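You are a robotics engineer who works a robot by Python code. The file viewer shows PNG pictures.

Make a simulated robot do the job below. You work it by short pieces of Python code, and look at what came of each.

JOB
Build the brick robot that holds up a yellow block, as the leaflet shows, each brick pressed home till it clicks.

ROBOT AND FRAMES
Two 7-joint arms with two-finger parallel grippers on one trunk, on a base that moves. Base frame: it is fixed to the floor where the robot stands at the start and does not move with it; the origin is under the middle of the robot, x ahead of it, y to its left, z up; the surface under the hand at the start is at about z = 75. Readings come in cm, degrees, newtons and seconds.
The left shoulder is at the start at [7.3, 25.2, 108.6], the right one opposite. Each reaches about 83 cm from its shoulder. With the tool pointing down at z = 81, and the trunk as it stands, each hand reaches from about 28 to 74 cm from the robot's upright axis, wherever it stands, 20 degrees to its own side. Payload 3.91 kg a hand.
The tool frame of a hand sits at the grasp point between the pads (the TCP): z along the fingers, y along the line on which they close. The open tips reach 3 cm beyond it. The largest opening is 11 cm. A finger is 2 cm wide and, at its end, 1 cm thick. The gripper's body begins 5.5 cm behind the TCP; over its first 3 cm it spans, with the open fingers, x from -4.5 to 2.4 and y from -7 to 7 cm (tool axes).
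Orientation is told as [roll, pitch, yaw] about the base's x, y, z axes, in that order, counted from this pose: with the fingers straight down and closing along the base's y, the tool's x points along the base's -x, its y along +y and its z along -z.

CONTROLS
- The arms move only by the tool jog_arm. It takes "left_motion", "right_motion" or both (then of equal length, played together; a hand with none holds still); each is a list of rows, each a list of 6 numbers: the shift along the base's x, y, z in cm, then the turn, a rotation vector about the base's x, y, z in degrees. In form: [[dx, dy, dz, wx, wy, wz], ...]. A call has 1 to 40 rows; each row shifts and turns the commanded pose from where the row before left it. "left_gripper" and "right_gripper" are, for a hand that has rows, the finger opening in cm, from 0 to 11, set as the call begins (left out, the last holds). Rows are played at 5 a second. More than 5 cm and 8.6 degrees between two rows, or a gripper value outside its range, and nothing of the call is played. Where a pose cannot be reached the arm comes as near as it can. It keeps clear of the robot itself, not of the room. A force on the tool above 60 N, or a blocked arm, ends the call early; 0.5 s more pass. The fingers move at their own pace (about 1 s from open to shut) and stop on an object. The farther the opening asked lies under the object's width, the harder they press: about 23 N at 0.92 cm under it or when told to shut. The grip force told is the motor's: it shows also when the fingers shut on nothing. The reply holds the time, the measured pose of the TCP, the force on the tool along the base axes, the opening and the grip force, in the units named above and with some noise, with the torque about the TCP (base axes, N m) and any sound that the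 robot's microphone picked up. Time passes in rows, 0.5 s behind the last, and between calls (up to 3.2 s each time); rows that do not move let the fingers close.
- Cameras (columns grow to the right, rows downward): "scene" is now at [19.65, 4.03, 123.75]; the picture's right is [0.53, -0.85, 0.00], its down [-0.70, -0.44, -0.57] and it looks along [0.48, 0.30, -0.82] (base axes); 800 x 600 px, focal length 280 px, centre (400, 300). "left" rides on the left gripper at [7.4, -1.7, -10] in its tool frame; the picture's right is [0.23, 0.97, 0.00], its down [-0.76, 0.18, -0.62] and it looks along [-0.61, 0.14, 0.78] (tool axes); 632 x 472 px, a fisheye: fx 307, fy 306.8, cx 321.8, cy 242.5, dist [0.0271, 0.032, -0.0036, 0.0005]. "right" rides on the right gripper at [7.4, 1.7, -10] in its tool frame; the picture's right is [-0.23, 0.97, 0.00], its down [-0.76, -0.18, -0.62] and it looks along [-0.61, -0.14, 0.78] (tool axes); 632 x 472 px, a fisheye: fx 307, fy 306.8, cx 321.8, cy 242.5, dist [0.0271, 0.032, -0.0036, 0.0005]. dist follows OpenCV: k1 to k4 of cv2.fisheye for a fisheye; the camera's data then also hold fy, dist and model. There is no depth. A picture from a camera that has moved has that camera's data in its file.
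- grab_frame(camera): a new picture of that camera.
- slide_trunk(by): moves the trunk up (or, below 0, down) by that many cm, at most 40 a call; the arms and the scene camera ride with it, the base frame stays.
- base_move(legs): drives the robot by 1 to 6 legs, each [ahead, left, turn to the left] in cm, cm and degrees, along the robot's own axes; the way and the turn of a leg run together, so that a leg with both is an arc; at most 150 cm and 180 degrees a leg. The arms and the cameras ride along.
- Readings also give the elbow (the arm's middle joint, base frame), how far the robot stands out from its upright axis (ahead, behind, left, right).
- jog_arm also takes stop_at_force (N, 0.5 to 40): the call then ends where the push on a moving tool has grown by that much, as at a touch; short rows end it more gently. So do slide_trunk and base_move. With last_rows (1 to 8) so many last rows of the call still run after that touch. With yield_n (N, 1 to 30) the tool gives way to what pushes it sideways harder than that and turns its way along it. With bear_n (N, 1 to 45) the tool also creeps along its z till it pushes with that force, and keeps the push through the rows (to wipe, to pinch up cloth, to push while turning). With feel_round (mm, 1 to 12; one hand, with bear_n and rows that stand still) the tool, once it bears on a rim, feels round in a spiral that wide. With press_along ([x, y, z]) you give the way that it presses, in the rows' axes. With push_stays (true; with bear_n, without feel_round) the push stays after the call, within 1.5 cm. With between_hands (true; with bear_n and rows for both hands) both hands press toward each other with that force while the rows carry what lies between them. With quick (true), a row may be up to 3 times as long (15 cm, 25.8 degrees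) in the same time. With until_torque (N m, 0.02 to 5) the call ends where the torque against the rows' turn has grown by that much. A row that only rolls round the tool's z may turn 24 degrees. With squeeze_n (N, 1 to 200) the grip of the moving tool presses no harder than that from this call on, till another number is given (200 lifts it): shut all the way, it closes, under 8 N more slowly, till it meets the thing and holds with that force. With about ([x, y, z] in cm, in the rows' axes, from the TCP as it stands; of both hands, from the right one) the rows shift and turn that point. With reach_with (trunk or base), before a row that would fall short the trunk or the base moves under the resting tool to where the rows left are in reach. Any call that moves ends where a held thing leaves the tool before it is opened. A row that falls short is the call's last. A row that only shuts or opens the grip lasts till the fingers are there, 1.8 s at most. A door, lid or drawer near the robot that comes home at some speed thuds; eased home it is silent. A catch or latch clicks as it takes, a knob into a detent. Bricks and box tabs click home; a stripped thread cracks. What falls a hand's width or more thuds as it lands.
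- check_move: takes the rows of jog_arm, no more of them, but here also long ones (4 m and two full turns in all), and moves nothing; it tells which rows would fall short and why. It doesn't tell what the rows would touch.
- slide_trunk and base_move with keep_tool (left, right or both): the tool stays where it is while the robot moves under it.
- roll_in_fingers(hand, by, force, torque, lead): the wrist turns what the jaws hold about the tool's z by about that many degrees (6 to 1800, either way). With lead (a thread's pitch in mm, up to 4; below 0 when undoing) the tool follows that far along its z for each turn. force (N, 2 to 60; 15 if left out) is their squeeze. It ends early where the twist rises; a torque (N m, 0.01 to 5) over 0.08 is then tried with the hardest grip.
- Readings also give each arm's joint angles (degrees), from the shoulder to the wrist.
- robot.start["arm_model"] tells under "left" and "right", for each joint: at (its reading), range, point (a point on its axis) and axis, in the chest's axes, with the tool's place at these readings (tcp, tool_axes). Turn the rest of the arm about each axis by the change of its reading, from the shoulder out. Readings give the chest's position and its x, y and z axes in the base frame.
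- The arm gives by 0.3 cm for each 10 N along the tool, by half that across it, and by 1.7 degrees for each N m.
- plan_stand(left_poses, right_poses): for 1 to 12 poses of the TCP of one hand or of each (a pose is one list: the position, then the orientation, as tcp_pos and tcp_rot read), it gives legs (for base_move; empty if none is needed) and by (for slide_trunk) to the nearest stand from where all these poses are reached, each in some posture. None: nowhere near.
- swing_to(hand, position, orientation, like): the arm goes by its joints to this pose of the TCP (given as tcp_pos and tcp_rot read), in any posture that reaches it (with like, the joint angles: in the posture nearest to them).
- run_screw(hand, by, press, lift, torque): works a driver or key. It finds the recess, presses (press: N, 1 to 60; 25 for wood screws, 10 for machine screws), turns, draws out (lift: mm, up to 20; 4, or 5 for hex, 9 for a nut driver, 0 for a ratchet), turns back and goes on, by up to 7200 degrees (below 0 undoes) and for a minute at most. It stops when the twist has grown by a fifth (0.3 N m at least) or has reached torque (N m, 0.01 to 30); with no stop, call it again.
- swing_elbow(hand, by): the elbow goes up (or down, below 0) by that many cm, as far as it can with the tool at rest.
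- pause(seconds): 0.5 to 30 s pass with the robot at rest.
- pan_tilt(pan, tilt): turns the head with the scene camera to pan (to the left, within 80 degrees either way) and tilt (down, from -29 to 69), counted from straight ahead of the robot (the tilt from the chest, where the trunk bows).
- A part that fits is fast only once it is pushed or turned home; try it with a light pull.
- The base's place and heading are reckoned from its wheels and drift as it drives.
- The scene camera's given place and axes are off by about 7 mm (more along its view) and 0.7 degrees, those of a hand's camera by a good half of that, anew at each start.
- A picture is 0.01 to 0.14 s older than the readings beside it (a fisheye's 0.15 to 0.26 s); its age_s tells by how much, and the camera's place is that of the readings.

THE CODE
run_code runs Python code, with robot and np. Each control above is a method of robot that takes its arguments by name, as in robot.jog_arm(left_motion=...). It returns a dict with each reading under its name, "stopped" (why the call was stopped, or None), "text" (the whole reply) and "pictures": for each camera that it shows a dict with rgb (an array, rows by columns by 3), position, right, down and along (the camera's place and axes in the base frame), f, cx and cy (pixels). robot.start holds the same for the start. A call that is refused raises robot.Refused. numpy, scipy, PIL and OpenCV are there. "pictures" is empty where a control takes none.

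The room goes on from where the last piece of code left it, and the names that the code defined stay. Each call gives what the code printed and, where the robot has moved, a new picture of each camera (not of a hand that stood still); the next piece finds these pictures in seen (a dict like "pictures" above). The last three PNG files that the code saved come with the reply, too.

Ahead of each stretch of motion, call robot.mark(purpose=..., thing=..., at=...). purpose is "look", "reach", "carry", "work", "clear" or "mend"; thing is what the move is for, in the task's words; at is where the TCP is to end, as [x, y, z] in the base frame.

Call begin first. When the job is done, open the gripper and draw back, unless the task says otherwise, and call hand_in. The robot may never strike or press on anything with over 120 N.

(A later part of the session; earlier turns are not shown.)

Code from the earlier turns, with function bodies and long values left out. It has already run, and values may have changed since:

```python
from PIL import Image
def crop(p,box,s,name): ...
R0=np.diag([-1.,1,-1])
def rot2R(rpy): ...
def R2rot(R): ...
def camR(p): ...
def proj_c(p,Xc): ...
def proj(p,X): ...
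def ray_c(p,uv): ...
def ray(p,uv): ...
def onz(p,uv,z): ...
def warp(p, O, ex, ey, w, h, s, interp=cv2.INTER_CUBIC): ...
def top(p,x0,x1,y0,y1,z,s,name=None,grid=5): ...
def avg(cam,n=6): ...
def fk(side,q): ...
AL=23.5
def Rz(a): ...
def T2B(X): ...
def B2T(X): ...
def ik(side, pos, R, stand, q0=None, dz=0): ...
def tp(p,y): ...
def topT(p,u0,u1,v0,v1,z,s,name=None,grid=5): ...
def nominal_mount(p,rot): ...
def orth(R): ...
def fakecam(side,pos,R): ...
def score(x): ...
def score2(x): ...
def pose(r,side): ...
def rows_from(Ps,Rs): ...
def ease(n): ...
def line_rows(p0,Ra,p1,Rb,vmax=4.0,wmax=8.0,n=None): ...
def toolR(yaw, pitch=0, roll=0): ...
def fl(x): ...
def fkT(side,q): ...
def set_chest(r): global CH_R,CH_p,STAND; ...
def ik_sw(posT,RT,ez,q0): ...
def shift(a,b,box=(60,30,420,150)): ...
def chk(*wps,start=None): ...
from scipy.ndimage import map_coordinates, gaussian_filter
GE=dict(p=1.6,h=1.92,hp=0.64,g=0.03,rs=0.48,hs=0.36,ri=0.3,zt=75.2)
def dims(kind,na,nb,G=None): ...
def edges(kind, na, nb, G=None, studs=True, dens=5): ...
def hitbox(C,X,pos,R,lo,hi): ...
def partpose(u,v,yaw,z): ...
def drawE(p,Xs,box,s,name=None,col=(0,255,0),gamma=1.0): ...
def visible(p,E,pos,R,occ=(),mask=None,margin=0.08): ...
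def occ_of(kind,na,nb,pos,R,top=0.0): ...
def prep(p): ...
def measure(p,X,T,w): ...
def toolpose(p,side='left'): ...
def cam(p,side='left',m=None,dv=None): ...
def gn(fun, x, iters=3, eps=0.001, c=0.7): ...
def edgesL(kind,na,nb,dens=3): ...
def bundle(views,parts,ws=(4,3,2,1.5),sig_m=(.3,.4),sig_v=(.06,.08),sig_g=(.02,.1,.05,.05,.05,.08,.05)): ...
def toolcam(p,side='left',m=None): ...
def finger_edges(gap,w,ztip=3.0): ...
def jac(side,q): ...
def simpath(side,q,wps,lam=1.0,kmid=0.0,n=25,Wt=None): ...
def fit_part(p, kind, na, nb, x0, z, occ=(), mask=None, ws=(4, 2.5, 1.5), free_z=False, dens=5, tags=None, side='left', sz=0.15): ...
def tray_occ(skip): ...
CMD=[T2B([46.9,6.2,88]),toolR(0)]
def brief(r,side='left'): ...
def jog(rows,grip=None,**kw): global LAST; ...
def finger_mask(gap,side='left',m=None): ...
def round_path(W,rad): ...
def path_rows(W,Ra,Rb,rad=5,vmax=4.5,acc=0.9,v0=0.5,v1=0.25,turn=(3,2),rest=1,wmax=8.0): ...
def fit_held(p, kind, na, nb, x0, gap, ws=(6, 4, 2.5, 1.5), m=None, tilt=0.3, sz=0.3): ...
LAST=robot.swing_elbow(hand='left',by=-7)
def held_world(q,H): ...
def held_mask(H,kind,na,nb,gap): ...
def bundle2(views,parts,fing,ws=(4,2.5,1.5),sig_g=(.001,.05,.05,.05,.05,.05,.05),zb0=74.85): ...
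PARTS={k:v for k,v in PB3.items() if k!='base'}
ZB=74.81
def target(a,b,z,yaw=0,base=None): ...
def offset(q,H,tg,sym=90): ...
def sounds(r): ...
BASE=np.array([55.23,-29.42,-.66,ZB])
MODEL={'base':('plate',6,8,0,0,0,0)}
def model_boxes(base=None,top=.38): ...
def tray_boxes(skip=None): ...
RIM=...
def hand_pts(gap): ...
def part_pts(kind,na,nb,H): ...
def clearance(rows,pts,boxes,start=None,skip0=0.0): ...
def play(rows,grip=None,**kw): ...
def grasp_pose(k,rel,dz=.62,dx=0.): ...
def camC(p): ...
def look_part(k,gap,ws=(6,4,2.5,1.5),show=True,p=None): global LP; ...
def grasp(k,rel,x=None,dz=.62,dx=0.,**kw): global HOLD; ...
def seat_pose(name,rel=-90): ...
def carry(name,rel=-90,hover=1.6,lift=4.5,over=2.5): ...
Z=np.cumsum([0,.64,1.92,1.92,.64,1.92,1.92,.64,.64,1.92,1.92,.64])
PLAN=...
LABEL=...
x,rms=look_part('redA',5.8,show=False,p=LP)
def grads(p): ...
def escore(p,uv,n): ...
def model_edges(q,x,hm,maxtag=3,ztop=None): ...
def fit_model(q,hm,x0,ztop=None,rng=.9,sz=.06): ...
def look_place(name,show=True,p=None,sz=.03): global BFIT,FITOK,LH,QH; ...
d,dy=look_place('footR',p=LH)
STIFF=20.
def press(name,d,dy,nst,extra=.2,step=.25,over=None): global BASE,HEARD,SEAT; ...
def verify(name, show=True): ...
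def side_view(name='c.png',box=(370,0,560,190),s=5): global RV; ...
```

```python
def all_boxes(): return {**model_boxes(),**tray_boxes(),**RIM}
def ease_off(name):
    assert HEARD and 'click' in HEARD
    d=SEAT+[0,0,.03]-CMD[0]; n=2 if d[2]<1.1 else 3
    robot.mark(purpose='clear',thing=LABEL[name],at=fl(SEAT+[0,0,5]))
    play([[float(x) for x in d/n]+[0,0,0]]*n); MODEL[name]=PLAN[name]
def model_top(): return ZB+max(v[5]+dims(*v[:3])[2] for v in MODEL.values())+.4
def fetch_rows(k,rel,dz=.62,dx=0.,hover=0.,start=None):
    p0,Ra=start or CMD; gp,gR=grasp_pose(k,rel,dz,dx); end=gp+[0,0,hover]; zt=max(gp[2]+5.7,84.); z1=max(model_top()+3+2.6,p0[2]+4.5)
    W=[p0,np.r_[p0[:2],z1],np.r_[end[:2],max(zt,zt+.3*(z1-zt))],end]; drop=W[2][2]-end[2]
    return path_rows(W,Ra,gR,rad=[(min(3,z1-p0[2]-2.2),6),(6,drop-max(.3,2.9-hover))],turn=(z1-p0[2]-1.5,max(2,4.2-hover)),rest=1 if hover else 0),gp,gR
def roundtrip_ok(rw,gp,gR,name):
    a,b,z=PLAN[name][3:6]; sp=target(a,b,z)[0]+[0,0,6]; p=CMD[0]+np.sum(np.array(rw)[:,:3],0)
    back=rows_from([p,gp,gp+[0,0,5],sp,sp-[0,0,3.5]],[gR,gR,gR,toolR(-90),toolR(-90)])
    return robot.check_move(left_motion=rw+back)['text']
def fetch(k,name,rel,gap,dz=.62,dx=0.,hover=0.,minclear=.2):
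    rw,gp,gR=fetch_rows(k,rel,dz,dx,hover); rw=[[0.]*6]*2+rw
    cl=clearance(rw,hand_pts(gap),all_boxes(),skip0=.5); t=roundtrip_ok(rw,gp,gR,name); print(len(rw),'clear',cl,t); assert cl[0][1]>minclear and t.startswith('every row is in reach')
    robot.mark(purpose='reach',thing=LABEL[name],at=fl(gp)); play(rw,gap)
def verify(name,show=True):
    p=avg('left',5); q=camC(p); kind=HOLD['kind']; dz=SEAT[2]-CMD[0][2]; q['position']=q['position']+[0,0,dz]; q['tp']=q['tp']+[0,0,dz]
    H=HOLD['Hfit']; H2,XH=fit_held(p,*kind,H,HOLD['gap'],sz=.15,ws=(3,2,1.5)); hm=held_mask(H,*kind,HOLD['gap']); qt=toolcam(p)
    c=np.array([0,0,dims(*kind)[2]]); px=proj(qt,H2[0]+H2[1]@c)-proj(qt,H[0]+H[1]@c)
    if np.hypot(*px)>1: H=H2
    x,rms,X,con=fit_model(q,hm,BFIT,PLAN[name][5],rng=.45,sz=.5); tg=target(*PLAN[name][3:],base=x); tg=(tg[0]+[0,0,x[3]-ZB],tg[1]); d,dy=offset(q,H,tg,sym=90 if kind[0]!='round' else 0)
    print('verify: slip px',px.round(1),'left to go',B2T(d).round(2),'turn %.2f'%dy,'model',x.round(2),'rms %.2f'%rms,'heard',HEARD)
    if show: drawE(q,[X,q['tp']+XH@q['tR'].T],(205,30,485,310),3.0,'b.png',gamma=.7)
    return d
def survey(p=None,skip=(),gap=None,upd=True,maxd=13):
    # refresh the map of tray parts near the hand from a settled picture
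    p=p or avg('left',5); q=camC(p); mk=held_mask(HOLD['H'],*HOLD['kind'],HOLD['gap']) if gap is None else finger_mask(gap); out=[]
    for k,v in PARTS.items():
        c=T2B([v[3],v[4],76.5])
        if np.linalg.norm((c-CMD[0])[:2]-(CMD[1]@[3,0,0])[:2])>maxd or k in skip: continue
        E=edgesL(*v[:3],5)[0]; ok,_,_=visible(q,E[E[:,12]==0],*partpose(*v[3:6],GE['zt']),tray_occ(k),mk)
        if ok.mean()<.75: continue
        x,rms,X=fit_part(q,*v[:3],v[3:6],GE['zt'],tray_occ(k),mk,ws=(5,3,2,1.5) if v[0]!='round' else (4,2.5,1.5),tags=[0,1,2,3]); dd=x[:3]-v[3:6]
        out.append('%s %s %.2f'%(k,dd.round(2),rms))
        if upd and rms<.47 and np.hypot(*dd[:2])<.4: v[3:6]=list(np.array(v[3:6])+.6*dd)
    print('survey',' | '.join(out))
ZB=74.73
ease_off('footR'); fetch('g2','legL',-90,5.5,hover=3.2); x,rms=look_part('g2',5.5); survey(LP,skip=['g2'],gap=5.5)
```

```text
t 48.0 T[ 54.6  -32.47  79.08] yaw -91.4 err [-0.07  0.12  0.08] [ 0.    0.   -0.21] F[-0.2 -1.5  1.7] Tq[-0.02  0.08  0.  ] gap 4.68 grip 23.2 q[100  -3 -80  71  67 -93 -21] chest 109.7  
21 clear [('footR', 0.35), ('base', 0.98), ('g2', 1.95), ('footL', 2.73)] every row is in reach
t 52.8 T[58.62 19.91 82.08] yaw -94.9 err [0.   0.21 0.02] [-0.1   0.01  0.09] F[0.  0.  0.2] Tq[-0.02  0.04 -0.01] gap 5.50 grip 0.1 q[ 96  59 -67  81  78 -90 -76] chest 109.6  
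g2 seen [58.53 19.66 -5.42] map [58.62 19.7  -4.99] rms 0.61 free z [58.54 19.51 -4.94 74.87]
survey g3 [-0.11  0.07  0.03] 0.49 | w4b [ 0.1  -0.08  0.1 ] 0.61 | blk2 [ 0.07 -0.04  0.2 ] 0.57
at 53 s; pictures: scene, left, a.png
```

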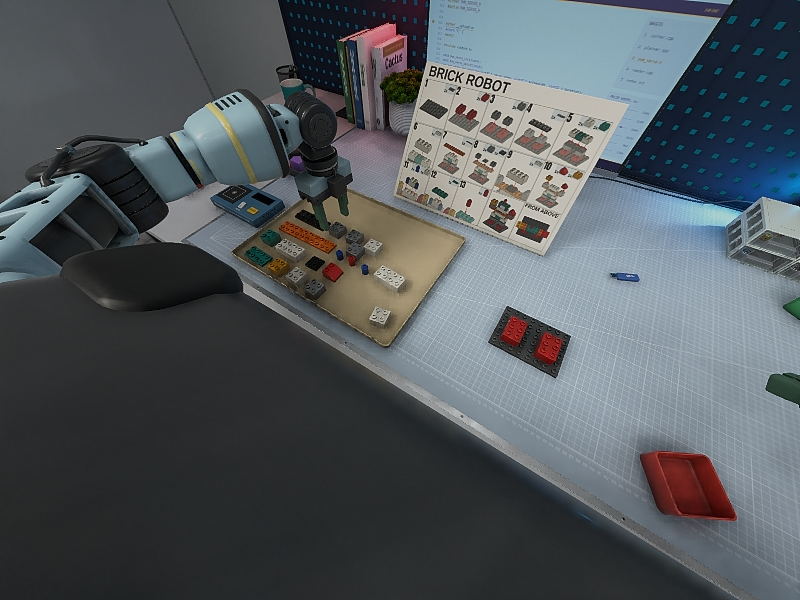

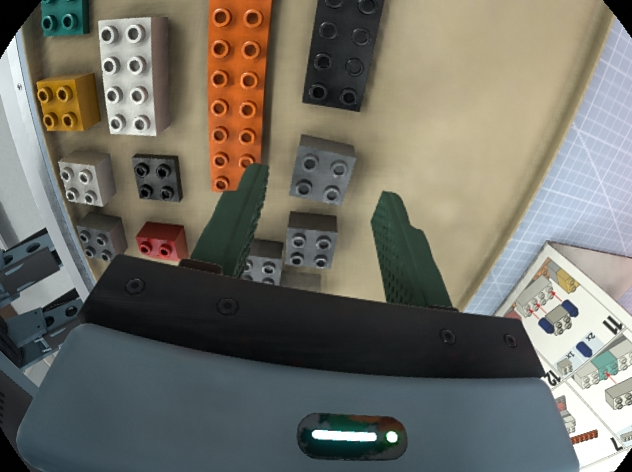

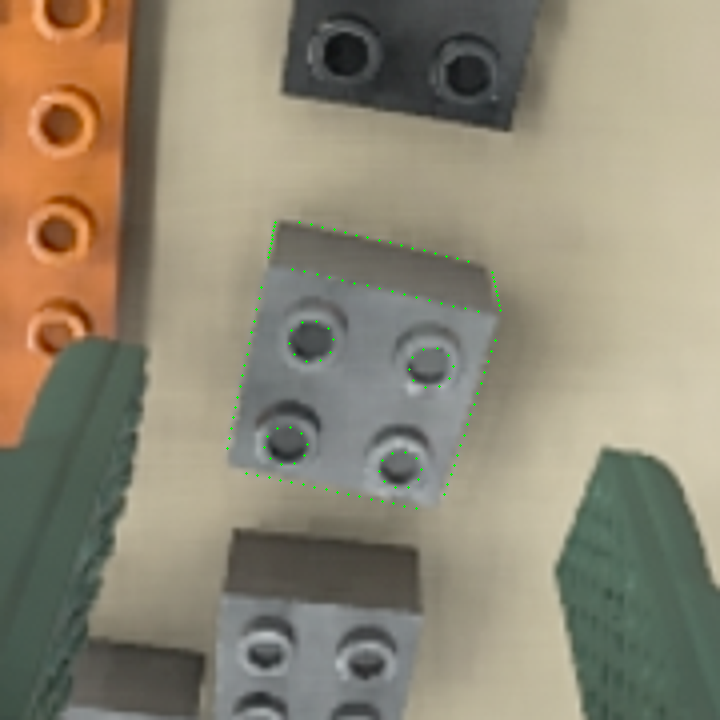

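```python
def fit_floor(p,q,names,mk):
    x=np.r_[GE['zt'],np.ravel([PARTS[k][3:6] for k in names])]; x0=x.copy()
    for w in (4,3,2,1.5):
        ob=[]
        for i,k in enumerate(names):
            E=edgesL(*PARTS[k][:3],5)[0]; pos,R=partpose(*x[1+3*i:4+3*i],x[0]); ok,X,_=visible(q,E,pos,R,tray_occ(k),mk); ok&=E[:,12]<(3 if w>2.6 else 4)
            if ok.sum()<3: continue
            ob.append((i,E[ok,:3])+measure(q,X[ok],E[ok,3:6]@R.T,w))
        def fun(x):
            res=[]
            for i,E,m,n,wt in ob: pos,R=partpose(*x[1+3*i:4+3*i],x[0]); res.append(wt*np.sum((proj(q,E@R.T+pos)-m)*n,1))
            return np.concatenate(res),(x-x0)/np.r_[1,np.tile([1,1,3],len(names))]
        x,sd=gn(fun,x,2,eps=1e-4)
    print('floor %.3f +- %.3f rms %.2f'%(x[0],sd[0],np.sqrt(np.mean(np.minimum(fun(x)[0]**2,1)))),{k:(x[1+3*i:4+3*i]-x0[1+3*i:4+3*i]).round(2).tolist() for i,k in enumerate(names)}); return x
mk=finger_mask(5.5)
for nm in (['org'],['blk6'],['w4b'],['g2','g3'],['org','blk6','g2','g3','w4b','blk2','yel','w2']): xf=fit_floor(LP,camC(LP),nm,mk)
print(B2T(cam(LP)['tp']-CMD[0]))
```

```text
floor 74.650 +- 0.043 rms 0.58 {'org': [-0.17, 0.03, -0.1]}
floor 74.900 +- 0.060 rms 0.26 {'blk6': [-0.09, -0.18, 0.1]}
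floor 74.922 +- 0.033 rms 0.20 {'w4b': [-0.1, -0.21, -0.11]}
floor 74.913 +- 0.048 rms 0.31 {'g2': [-0.08, -0.17, 0.02], 'g3': [-0.09, -0.17, 0.2]}
floor 74.899 +- 0.019 rms 0.32 {'org': [-0.09, 0.12, -0.05], 'blk6': [-0.09, -0.18, 0.09], 'g2': [-0.08, -0.18, 0.04], 'g3': [-0.09, -0.18, 0.2], 'w4b': [-0.12, -0.22, -0.1], 'blk2': [-0.1, -0.21, 0.08], 'yel': [-0.13, -0.23, 0.2], 'w2': [-0.12, -0.24, -0.04]}
[-0.211  0.246  0.007]
at 53 s; pictures: none, as the robot has not moved
```

```python
jog([[0.]*6],4.2); LP2=avg('left',5); mk=finger_mask(4.2)|finger_mask(5.5)
print(shift(LP,LP2,(90,10,380,150)))
xf=fit_floor(LP2,camC(LP2),['blk6','g2','g3','w4b','blk2','yel','w2'],mk); print(B2T(cam(LP2)['tp']-CMD[0]))
```

```text
t 53.4 T[58.58 19.8  81.92] yaw -94.9 err [-0.03  0.1  -0.14] [-0.1   0.01  0.09] F[ 0.6  0.5 -0.2] Tq[ 0.01 -0.   -0.03] gap 4.17 grip 0.0 q[ 97  59 -67  80  78 -90 -76] chest 109.6  {'left_mean force': [0.13, -0.32, 0.12], 'right_mean force': [0.23, -0.06, 0.04]}
[-2.15  -0.085]
floor 75.154 +- 0.021 rms 0.30 {'blk6': [-0.09, -0.13, 0.12], 'g2': [-0.06, -0.12, 0.03], 'g3': [-0.08, -0.12, -0.05], 'w4b': [-0.1, -0.16, -0.08], 'blk2': [-0.08, -0.15, 0.29], 'yel': [-0.09, -0.18, 0.19], 'w2': [-0.08, -0.17, -0.01]}
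[-0.164  0.104  0.04 ]
at 53 s; pictures: scene, left
```

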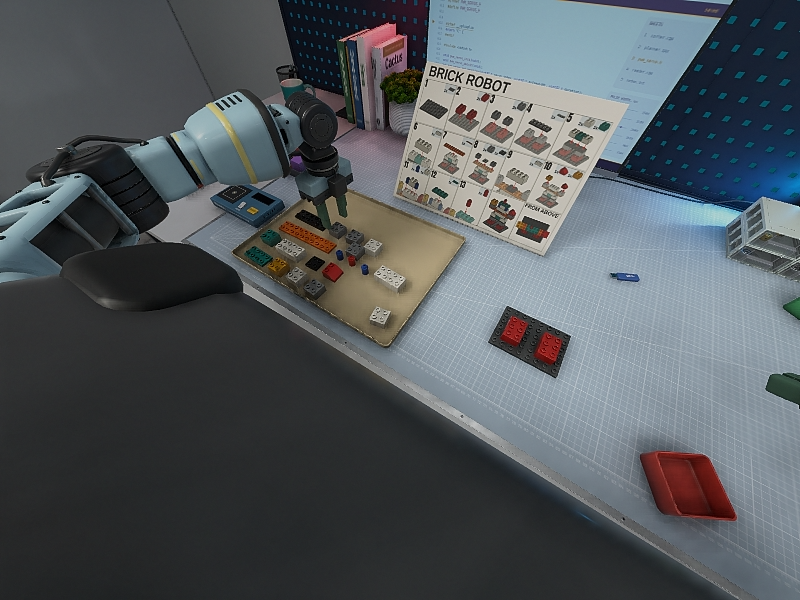

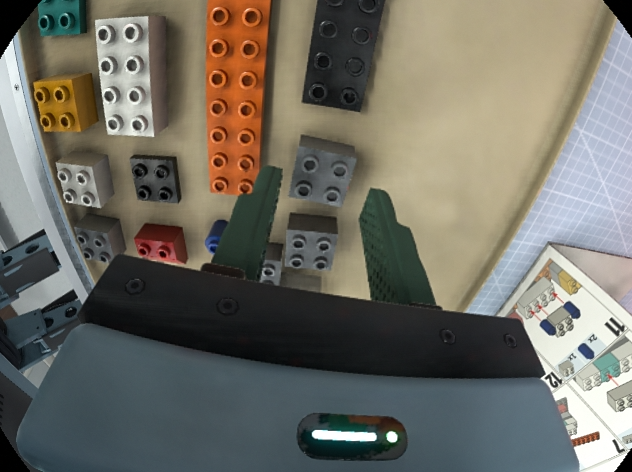

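```python
GE['zt']=75.16; ZB=74.78; BASE[3]=ZB
nm=['blk6','g2','g3','w4b','blk2','yel','w2']
for k in PARTS:
    if k in nm: PARTS[k][3:6]=list(xf[1+3*nm.index(k):4+3*nm.index(k)])
    else: PARTS[k][3]-=.07; PARTS[k][4]-=.1
def carry(name,rel=-90,hover=1.5,lift=4.5,over=2.5,minclear=.1):
    sp,sR=seat_pose(name,rel); hv=sp+[0,0,hover]; z1=CMD[0][2]+lift; top_=hv+[0,0,over]
    W=[CMD[0],np.r_[CMD[0][:2],max(z1,z1+.45*(top_[2]-z1))],top_,hv]
    rw=path_rows(W,CMD[1],sR,rad=[(W[1][2]-CMD[0][2]-2.2,8),(6,over-.3)],turn=(3.5,2.5),rest=3)
    P=np.vstack([hand_pts(HOLD['gap']),part_pts(*HOLD['kind'],HOLD['H'])])
    cl=clearance(rw,P,all_boxes(),skip0=.3); print(len(rw),'clear',cl); assert cl[0][1]>minclear
    robot.mark(purpose='carry',thing=LABEL[name],at=fl(sp)); play(rw)
grasp('g2',-90); survey(); carry('legL'); d,dy=look_place('legL')
```

```text
clear [('org', 0.45), ('g2', 0.51), ('blk6', 2.54), ('g3', 2.54)]
t 54.7 T[58.63 19.53 78.92] yaw -94.9 err [ 0.08 -0.05  0.14] [-0.1   0.01  0.05] F[-0.6 -0.2  0.7] Tq[-0.02  0.01 -0.03] gap 4.17 grip 0.1 q[ 95  58 -70  79  77 -86 -76] chest 109.6  
t 55.6 T[58.63 19.53 78.9 ] yaw -94.9 err [ 0.08 -0.05  0.12] [-0.1   0.01  0.05] F[ 0.7  1.1 -0.3] Tq[0. 0. 0.] gap 3.08 grip 22.9 q[ 95  58 -70  79  77 -86 -76] chest 109.6  {'left_mean force': [0.18, 0.0, -0.17], 'right_mean force': [-0.11, -0.15, 0.4]}
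survey w4b [ 0.    0.07 -0.03] 0.41 | blk2 [-0.01  0.1  -0.01] 0.30
20 clear [('org', 1.0), ('footL', 1.15), ('g3', 1.66), ('blk6', 1.97)]
t 59.7 T[ 55.68 -26.41  82.47] yaw -91.4 err [ 0.06 -0.1   0.01] [ 0.    0.1  -0.31] F[0.1 0.1 1.4] Tq[ 0.01 -0.01 -0.01] gap 3.08 grip 22.4 q[102   7 -76  81  70 -98 -22] chest 109.7  {'left_mean force': [0.2, -0.25, -0.15], 'right_mean force': [0.26, -0.14, 0.25]}
held [0.09 0.02 3.62 0.03 0.2  0.13] rms 0.27
model [ 55.43 -29.44  -0.98  74.8 ] was [ 55.55 -29.52  -1.09  74.78] rms 0.32 n 441 contrast 3.0 -> shift [-0.14 -0.02 -1.48] turn 0.50
at 60 s; pictures: scene, left, a.png
```

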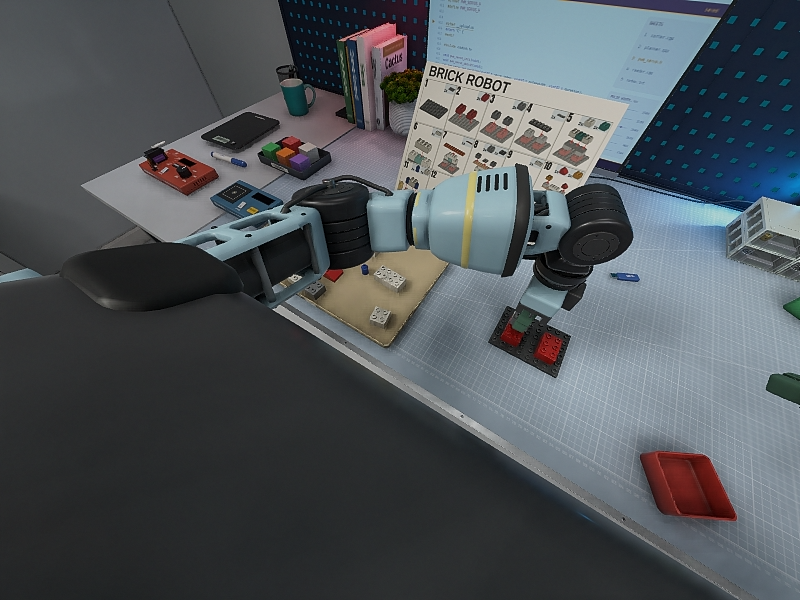

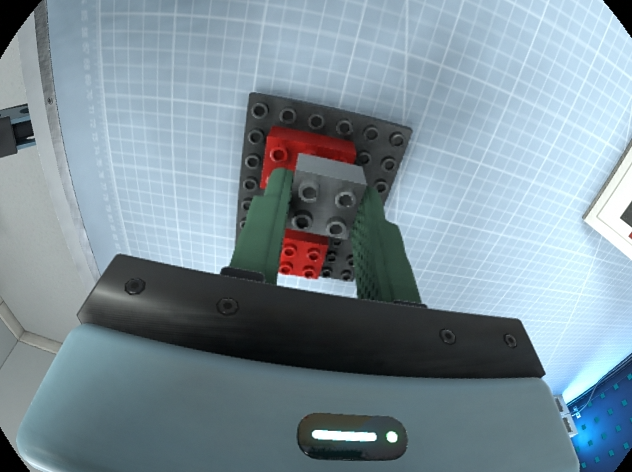

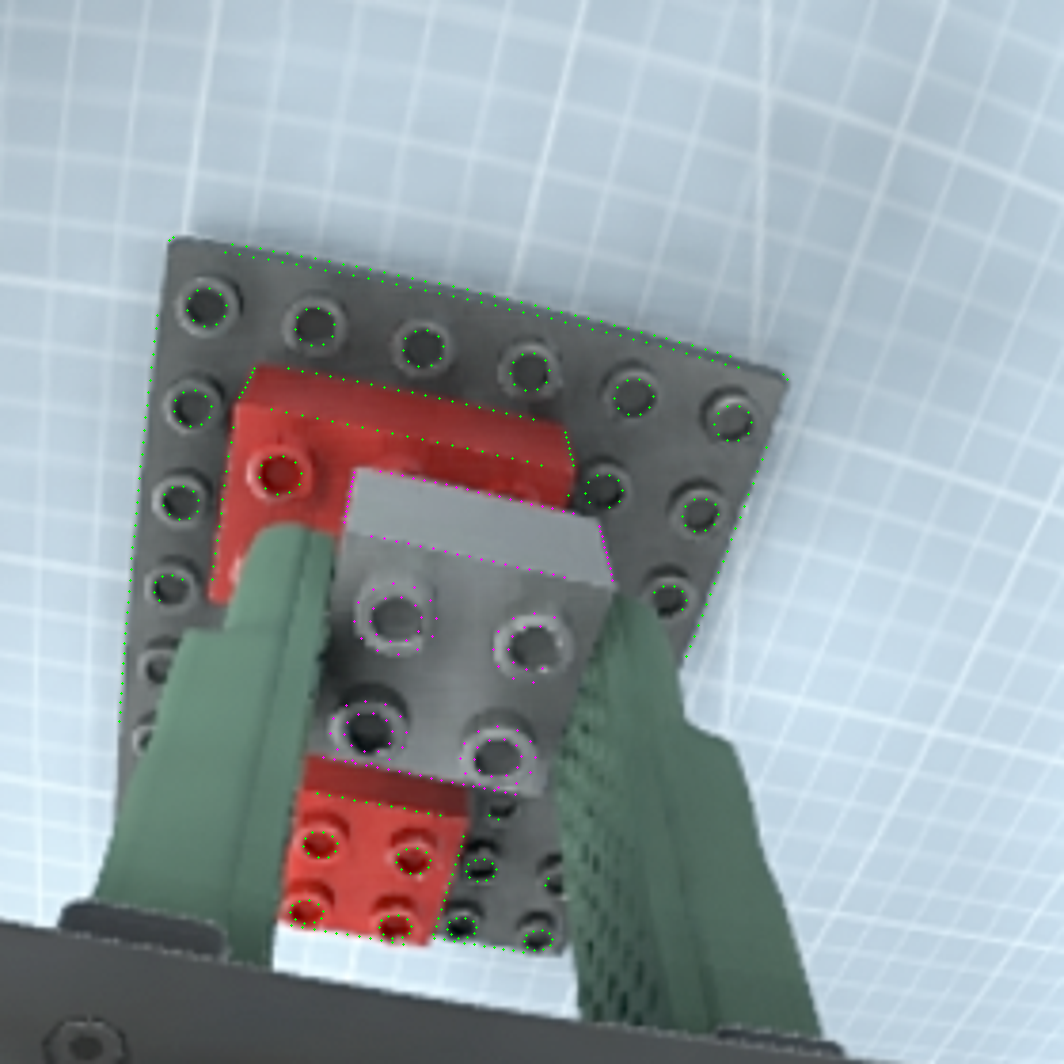

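```python
def press(name,d,dy,nst,extra=.2,step=.25,over=None):
    global SEAT,BASE,HEARD
    assert FITOK and np.hypot(*d[:2])<.8 and abs(dy)<3 and -3.5<d[2]<-.9
    SEAT=CMD[0]+d; Rs=Rz(dy)@CMD[1]; over=2.6*nst/STIFF+extra if over is None else over
    h=-d[2]; n1=max(2,int(np.ceil((h-.6)/.4))); lat=np.r_[d[:2],0]; Ps=[CMD[0]]; Rl=[CMD[1]]
    for i in range(1,n1+1):
        f=min(1,i/max(1,n1-1)); Ps.append(CMD[0]+lat*f+[0,0,-(h-.6)*(i/n1)**1.2]); Rl.append(Rz(dy*f)@CMD[1])
    n2=int(np.ceil((.6+over)/step))
    for i in range(1,n2+1): Ps.append(SEAT+[0,0,.6-(.6+over)*i/n2]); Rl.append(Rs)
    robot.mark(purpose='work',thing=LABEL[name]+', pressed home',at=fl(SEAT))
    r=play(rows_from(Ps,Rl)+[[0.]*6]*2); HEARD=r.get('heard'); BASE=np.r_[BFIT[:3],ZB]; return r
def fetch_rows(k,rel,dz=.62,dx=0.,hover=0.,start=None):
    p0,Ra=start or CMD; gp,gR=grasp_pose(k,rel,dz,dx); end=gp+[0,0,hover]; zt=max(gp[2]+6.2,84.5); z1=max(model_top()+3+2.6,p0[2]+4.5)
    W=[p0,np.r_[p0[:2],z1],np.r_[end[:2],max(zt,zt+.3*(z1-zt))],end]; drop=W[2][2]-end[2]
    return path_rows(W,Ra,gR,rad=[(min(3,z1-p0[2]-2.2),6),(6,drop-max(.3,3.4-hover))],turn=(z1-p0[2]-1.5,max(2,4.7-hover)),rest=3 if hover else 0),gp,gR
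press('legL',d,dy,4); dv=verify('legL'); side_view(box=(360,0,520,110),s=6)
if HEARD=='click' and abs(dv[2])<.2:
    ease_off('legL'); fetch('g3','legR',0,4.1)
```

```text
t 62.0 T[ 55.5  -26.3   81.06] yaw -90.9 err [0.03 0.03 0.8 ] [-0.   -0.1  -0.31] F[-0.3  3.5 16.4] Tq[ 0.08  0.08 -0.02] gap 3.08 grip 23.1 q[100   7 -77  81  68 -96 -22] chest 109.8  {'left_mean force': [-0.98, 3.41, 16.14], 'right_mean force': [0.6, 0.14, -0.21], 'heard': 'click'}
held [ 0.09  0.02  3.62  0.01  0.14 -0.  ] rms 0.27
verify: slip px [ 0. -0.] left to go [ 0.01 -0.03 -0.05] turn -0.04 model [ 55.44 -29.47  -0.92  74.75] rms 0.35 heard click
t 62.7 T[ 55.37 -26.4   81.01] yaw -90.9 err [-0.1  -0.06 -0.  ] [-0.   -0.1  -0.31] F[0.  0.  0.9] Tq[-0.03 -0.11  0.05] gap 3.08 grip 23.0 q[100   7 -77  81  68 -96 -21] chest 109.7  
21 clear [('legL', 0.45), ('g3', 0.47), ('w3', 0.83), ('g4', 0.88)] every row is in reach
t 67.5 T[58.5  14.19 78.76] yaw 1.0 err [-0.06 -0.11 -0.02] [ 0.    0.   -0.14] F[-0.4  0.5  0.7] Tq[ 0.02 -0.03  0.03] gap 4.08 grip 0.0 q[ 89  54 -62  85  72 -91  27] chest 109.6
at 68 s; pictures: scene, left, b.png, c.png
```

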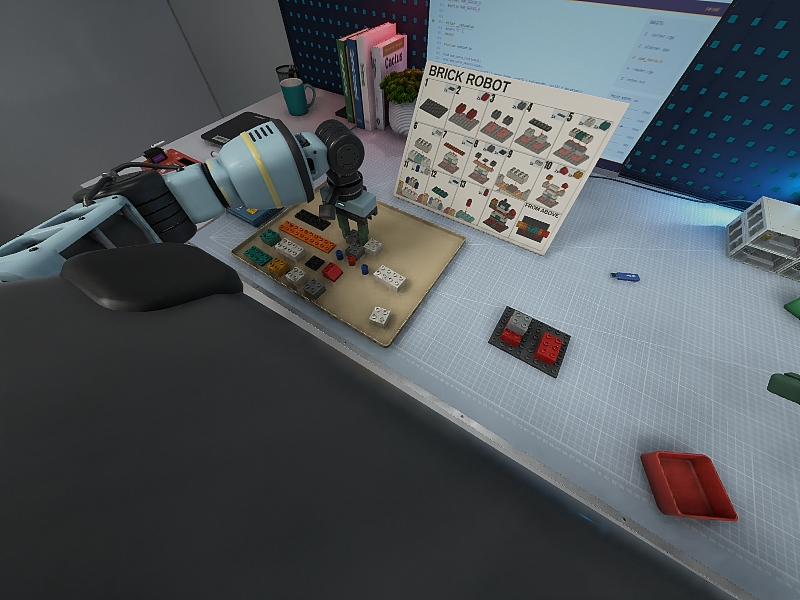

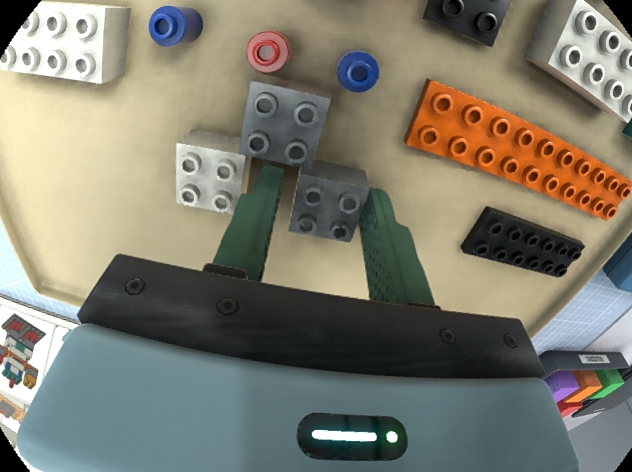

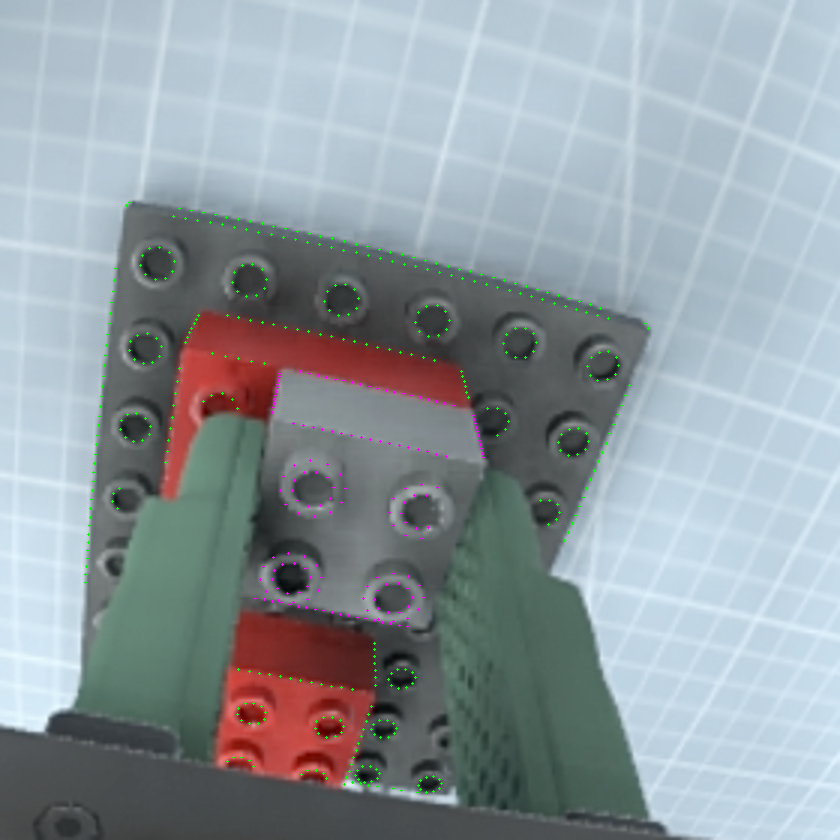

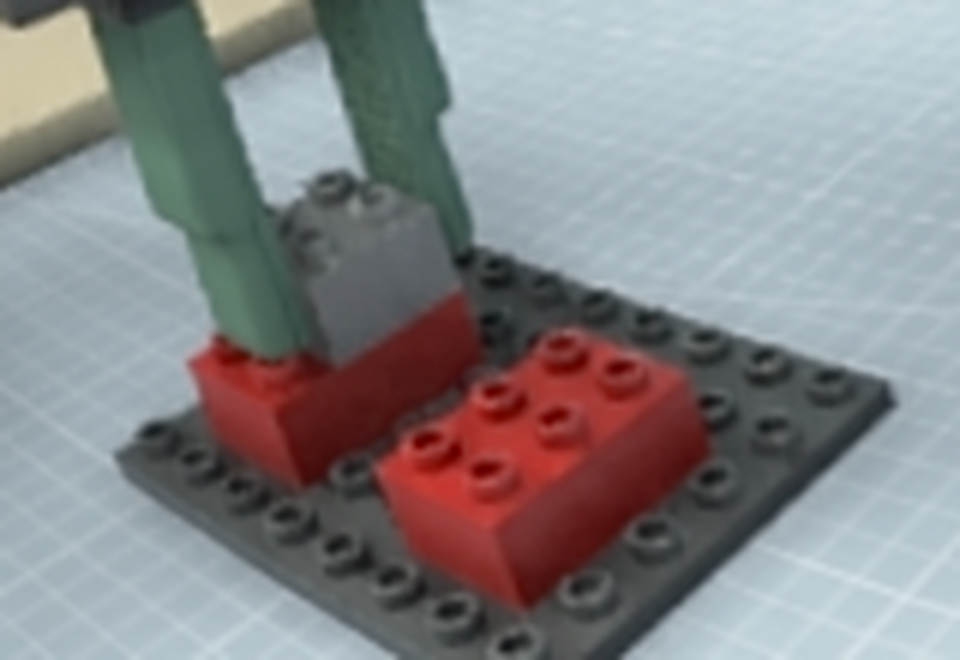

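```python
x,rms=look_part('g3',4.1,show=False)
grasp('g3',0); survey(); carry('legR'); d,dy=look_place('legR')
```

```text
g3 seen [58.61 14.51  2.  ] map [58.56 14.3   1.14] rms 0.56 free z [58.66 14.53  2.03 75.08]
t 68.1 T[58.49 14.18 78.73] yaw 1.0 err [-0.07 -0.12 -0.05] [ 0.    0.   -0.14] F[0.  0.1 0.4] Tq[ 0.03 -0.03  0.01] gap 3.10 grip 22.3 q[ 89  54 -62  85  72 -91  27] chest 109.6  {'left_mean force': [-0.27, 0.14, 0.05], 'right_mean force': [-0.32, 0.06, 0.06]}
survey g4 [ 0.11 -0.1   0.4 ] 0.39 | w3 [ 0.13 -0.1  -0.42] 0.41 | org [0.08 0.04 0.06] 0.35 | b1 [-0.11 -0.02 -0.  ] 0.65 | b2 [ 0.03  0.08 -0.  ] 0.74 | rr [-0.01 -0.07 -0.  ] 0.74
22 clear [('g4', 0.22), ('footR', 1.15), ('legL', 1.47), ('w3', 1.48)]
t 72.6 T[ 55.36 -32.53  82.42] yaw -90.6 err [-0.02  0.11 -0.04] [-0.   -0.2   0.38] F[-0.5  0.3  0.1] Tq[-0.03 -0.02  0.02] gap 3.10 grip 22.7 q[103  -3 -78  71  69 -96 -20] chest 109.4  {'left_mean force': [0.02, 0.19, 0.04], 'right_mean force': [-0.12, -0.49, 0.25]}
held [-0.11  0.02  3.6  -0.02  0.23  0.29] rms 0.31
model [ 55.39 -29.56  -0.97  74.84] was [ 55.43 -29.44  -0.98  74.78] rms 0.34 n 563 contrast 3.4 -> shift [-0.07 -0.01 -1.46] turn -0.05
at 73 s; pictures: scene, left, a.png
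```

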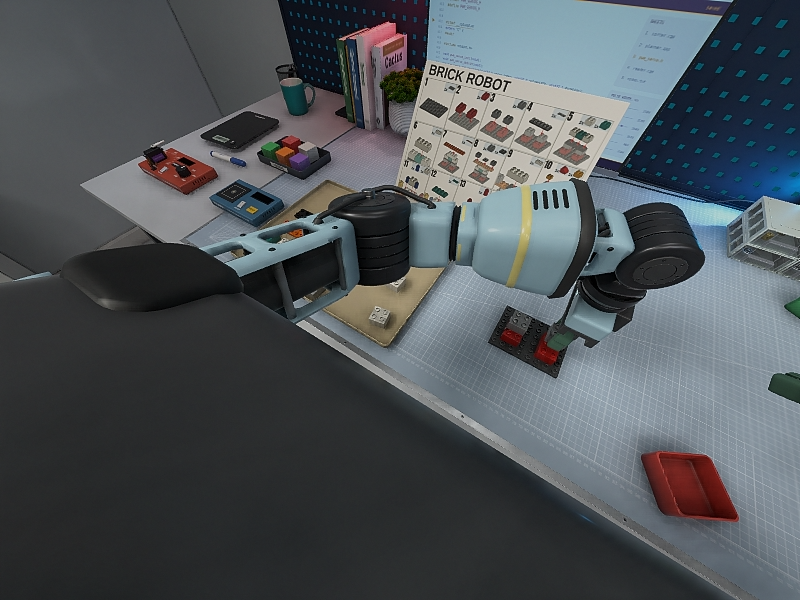

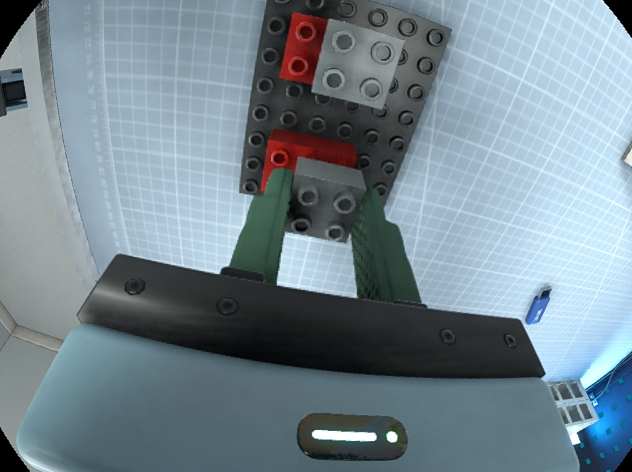

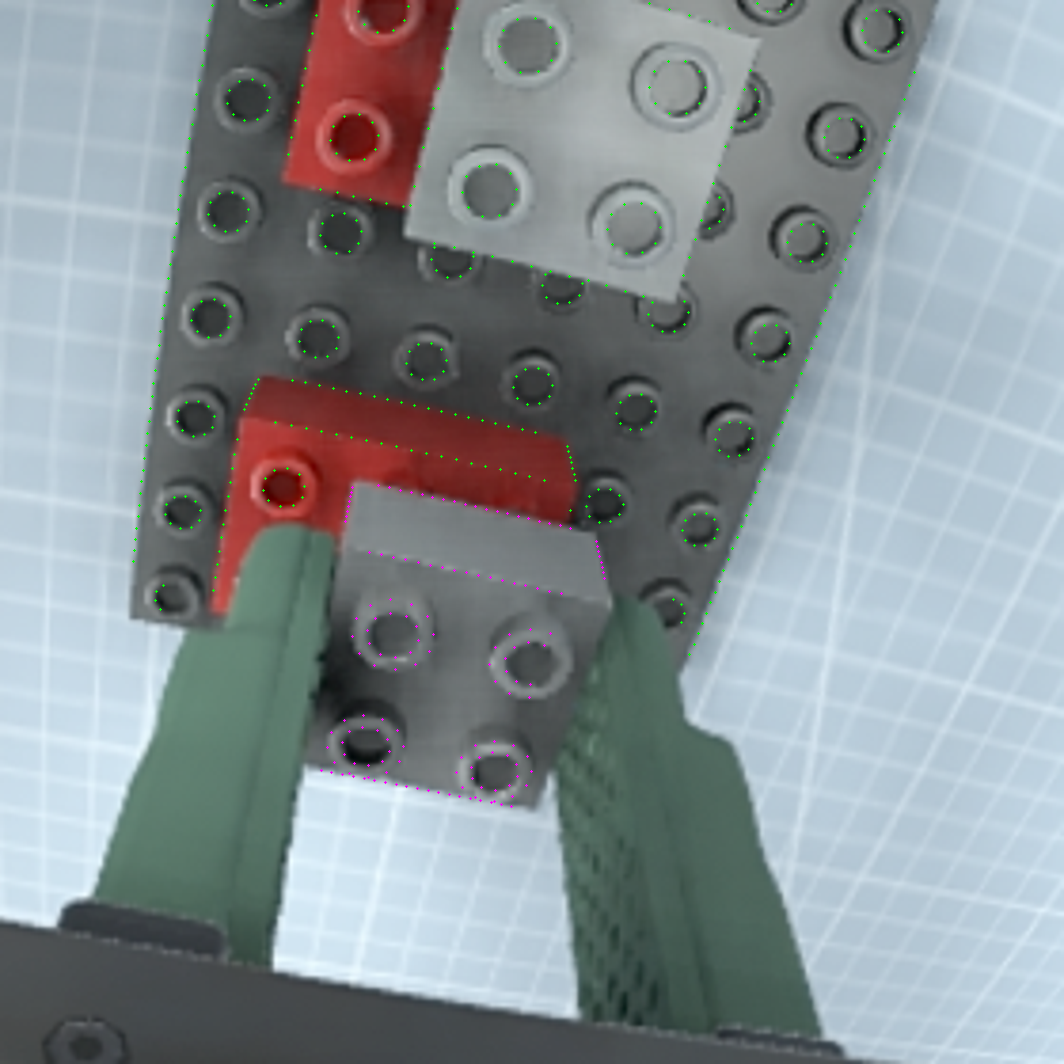

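```python
press('legR',d,dy,4); dv=verify('legR',show=False); side_view(box=(360,0,520,110),s=6)
def hover_fit(k,gap,others,show=True):
    global LP
    LP=avg('left',6); q=camC(LP); mk=finger_mask(gap); nm=[k]+[o for o in others if o in PARTS]; xf=fit_floor(LP,q,nm,mk)
    if show:
        Xs=[]
        for i,o in enumerate(nm):
            E=edgesL(*PARTS[o][:3],5)[0]; ok,X,_=visible(q,E[E[:,12]<4],*partpose(*xf[1+3*i:4+3*i],xf[0]),tray_occ(o),mk); Xs.append(X[ok])
        drawE(q,np.vstack(Xs),(170,30,470,300),3.4,'a.png',gamma=.7)
    return xf,nm
if HEARD=='click' and abs(dv[2])<.2:
    ease_off('legR'); fetch('blk6','hips',-90,4.1,dz=.12,hover=3.0); xf,nm=hover_fit('blk6',4.1,['org','w4b','teal','blk2'])
```

```text
t 74.9 T[ 55.35 -32.52  80.92] yaw -90.9 err [0.05 0.13 0.64] [-0.1   0.1   0.12] F[-0.5  2.8 14.5] Tq[0.05 0.13 0.05] gap 3.10 grip 23.2 q[102  -3 -78  70  68 -95 -22] chest 109.5  {'left_mean force': [-1.35, 1.28, 14.72], 'right_mean force': [0.18, 0.04, 0.3]}
held [-0.06  0.01  3.53  0.03  0.12  0.07] rms 0.36
verify: slip px [ 0. -0.] left to go [ 0.01  0.01 -0.03] turn 0.13 model [ 55.4  -29.55  -1.22  74.8 ] rms 0.37 heard None
at 75 s; pictures: scene, left, c.png
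```

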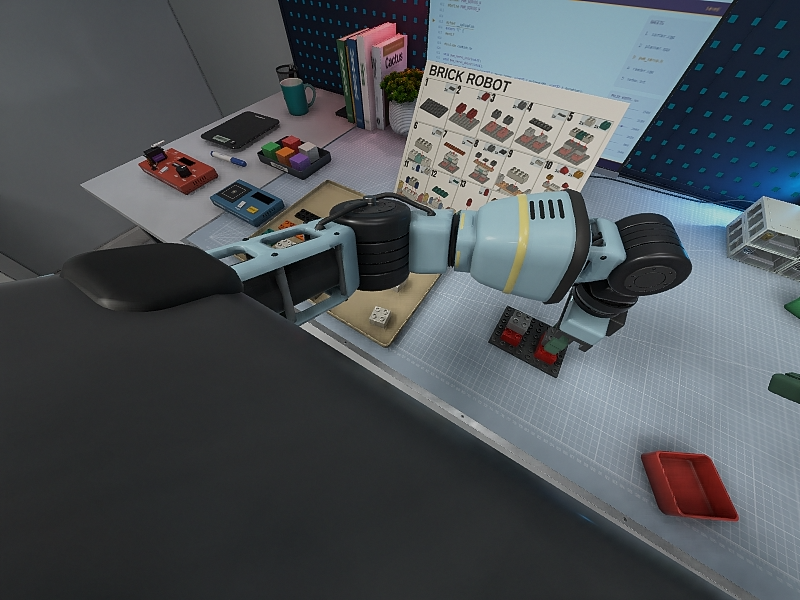

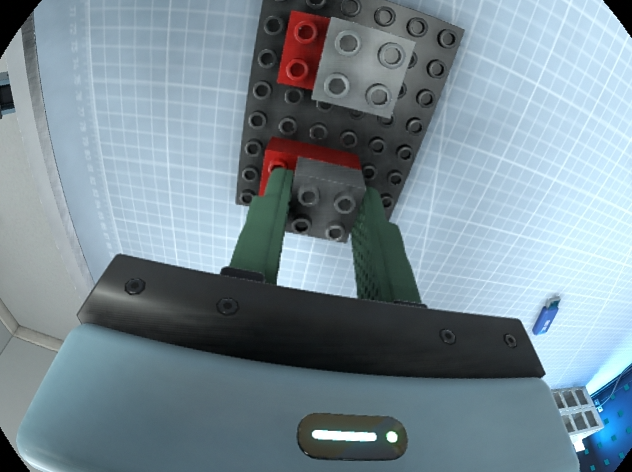

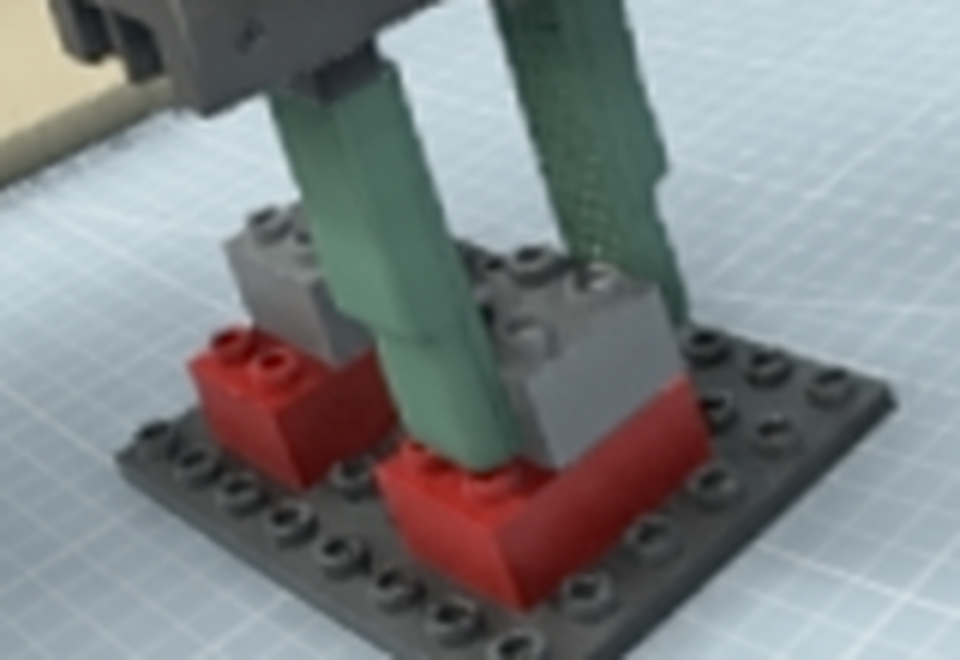

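```python
def press_on(fmax,step=.12):
    global HEARD
    while not HEARD and LAST.get('left_mean force',LAST['left_ft_force'])[2]<fmax and SEAT[2]-CMD[0][2]<fmax/STIFF+.35:
        r=jog([[0,0,-step,0,0,0]]+[[0.]*6]*2); HEARD=r.get('heard')
        if r['stopped']: break
press_on(24); dv=verify('legR',show=False); side_view(box=(360,0,520,110),s=6)
```

```text
t 75.6 T[ 55.35 -32.53  80.92] yaw -90.9 err [0.05 0.12 0.76] [-0.1   0.1   0.12] F[-0.1  2.5 17.1] Tq[0.12 0.18 0.05] gap 3.10 grip 23.0 q[102  -3 -78  70  68 -95 -22] chest 109.5  {'left_mean force': [-1.03, 2.07, 16.55], 'right_mean force': [-0.17, 0.22, 0.28]}
t 76.3 T[ 55.36 -32.53  80.91] yaw -90.9 err [0.06 0.12 0.87] [-0.1   0.2   0.12] F[-0.5  2.4 18.7] Tq[0.08 0.23 0.01] gap 3.10 grip 23.5 q[102  -3 -79  69  69 -94 -22] chest 109.7  {'left_mean force': [-1.78, 1.97, 18.92], 'right_mean force': [-0.02, -0.07, -0.06]}
t 77.0 T[ 55.36 -32.53  80.91] yaw -90.9 err [0.06 0.12 0.99] [-0.1   0.2   0.12] F[ 1.4  3.7 20.7] Tq[0.13 0.29 0.04] gap 3.10 grip 23.1 q[102  -3 -79  69  69 -94 -22] chest 109.7  {'left_mean force': [-0.58, 4.04, 20.36], 'right_mean force': [0.08, 0.22, -0.35]}
t 77.7 T[ 55.36 -32.53  80.91] yaw -90.9 err [0.06 0.12 1.11] [-0.1   0.2   0.12] F[ 1.3  4.  21.6] Tq[ 0.14  0.37 -0.02] gap 3.10 grip 23.1 q[102  -3 -79  69  69 -94 -22] chest 109.7  {'left_mean force': [0.01, 3.24, 22.4], 'right_mean force': [0.32, 0.24, -0.03]}
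t 78.4 T[ 55.37 -32.54  80.9 ] yaw -91.0 err [0.06 0.12 1.22] [-0.19  0.4   0.02] F[-0.5  2.8 26.5] Tq[0.17 0.45 0.01] gap 3.10 grip 22.9 q[102  -3 -79  69  69 -94 -22] chest 109.7  {'left_mean force': [-1.85, 3.02, 26.68], 'right_mean force': [0.42, 0.18, 0.48]}
held [-0.05  0.01  3.52  0.03  0.15  0.11] rms 0.34
verify: slip px [ 0. -0.] left to go [ 0.01  0.01 -0.02] turn 0.17 model [ 55.38 -29.56  -1.13  74.81] rms 0.35 heard None
at 78 s; pictures: scene, c.png
```

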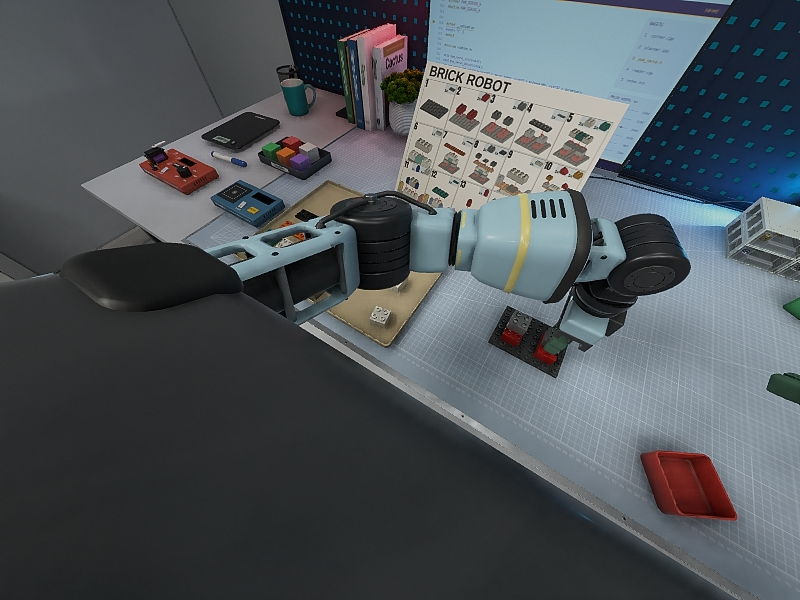

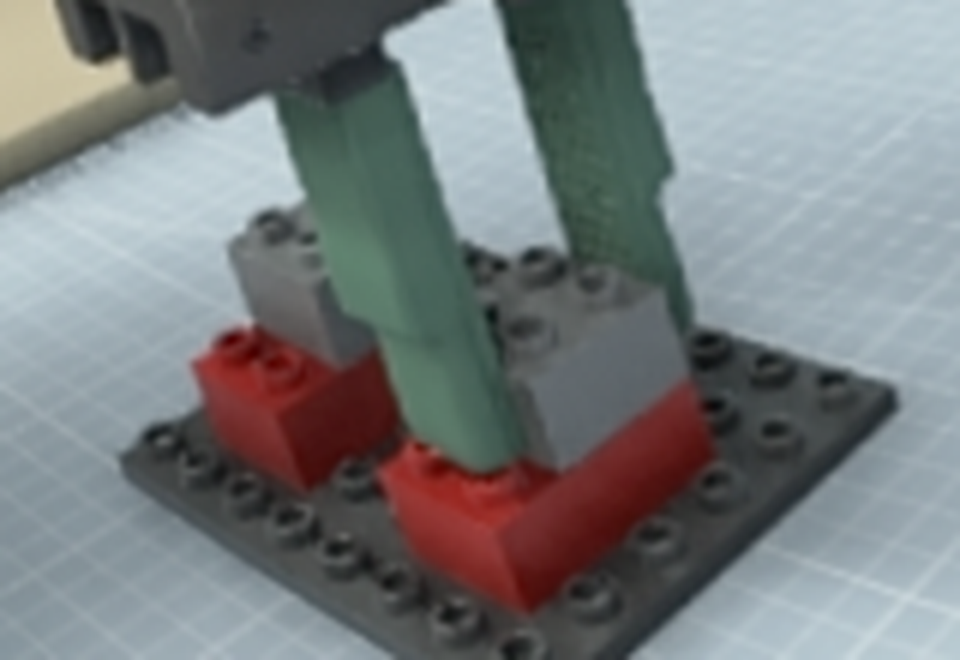

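```python
robot.mark(purpose='mend',thing=LABEL['legR']+', grip higher and press home',at=fl(SEAT+[0,0,.4]))
dd=SEAT+[0,0,.03]-CMD[0]; play([[float(x) for x in dd/3]+[0,0,0]]*3)
play([[0.]*6]*2+[[0,0,.2,0,0,0]]*2,3.7); h1=LAST.get('heard')
jog([[0.]*6],0.0); h2=LAST.get('heard')
SEAT=SEAT+[0,0,.4]; HOLD['Hfit']=(HOLD['Hfit'][0]+[0,0,.35],HOLD['Hfit'][1])
r=play([[0,0,-.2,0,0,0]]*4+[[0.]*6]*2); HEARD=r.get('heard') or h1 or h2
press_on(22); dv=verify('legR'); side_view(box=(360,0,520,110),s=6)
```

```text
t 79.3 T[ 55.31 -32.69  80.95] yaw -91.0 err [ 0.01 -0.03 -0.08] [-0.1   0.1   0.02] F[ 0.7  1.  -0.1] Tq[0.01 0.06 0.01] gap 3.10 grip 23.3 q[102  -3 -79  70  69 -94 -21] chest 109.6  
t 80.7 T[ 55.36 -32.64  81.35] yaw -90.9 err [ 0.05  0.01 -0.08] [-0.1   0.    0.12] F[-0.7  0.5 -0.1] Tq[0.02 0.   0.02] gap 3.67 grip 0.1 q[103  -3 -79  70  69 -95 -21] chest 109.6  
t 81.3 T[ 55.37 -32.64  81.32] yaw -90.9 err [ 0.06  0.01 -0.11] [-0.1   0.    0.12] F[ 0.2 -0.4  0.7] Tq[-0.02 -0.01 -0.02] gap 3.06 grip 23.1 q[103  -3 -79  70  69 -95 -21] chest 109.6  {'left_mean force': [-0.19, 0.04, 0.4], 'right_mean force': [0.07, 0.15, -0.44]}
t 82.6 T[ 55.39 -32.74  81.32] yaw -91.0 err [ 0.08 -0.09  0.69] [-0.1  -0.2   0.03] F[-2.2  1.2 14.3] Tq[0.11 0.04 0.03] gap 3.06 grip 23.2 q[102  -3 -79  70  69 -95 -21] chest 109.6  {'left_mean force': [-2.54, 0.24, 14.69], 'right_mean force': [-0.28, 0.41, -0.1], 'heard': 'click'}
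held [-0.06  0.01  3.95  0.1   0.07 -0.29] rms 0.34
verify: slip px [ 0.1 -0.8] left to go [-0.01  0.01 -0.05] turn 0.14 model [ 55.38 -29.55  -1.16  74.84] rms 0.38 heard click
at 83 s; pictures: scene, left, b.png, c.png
```

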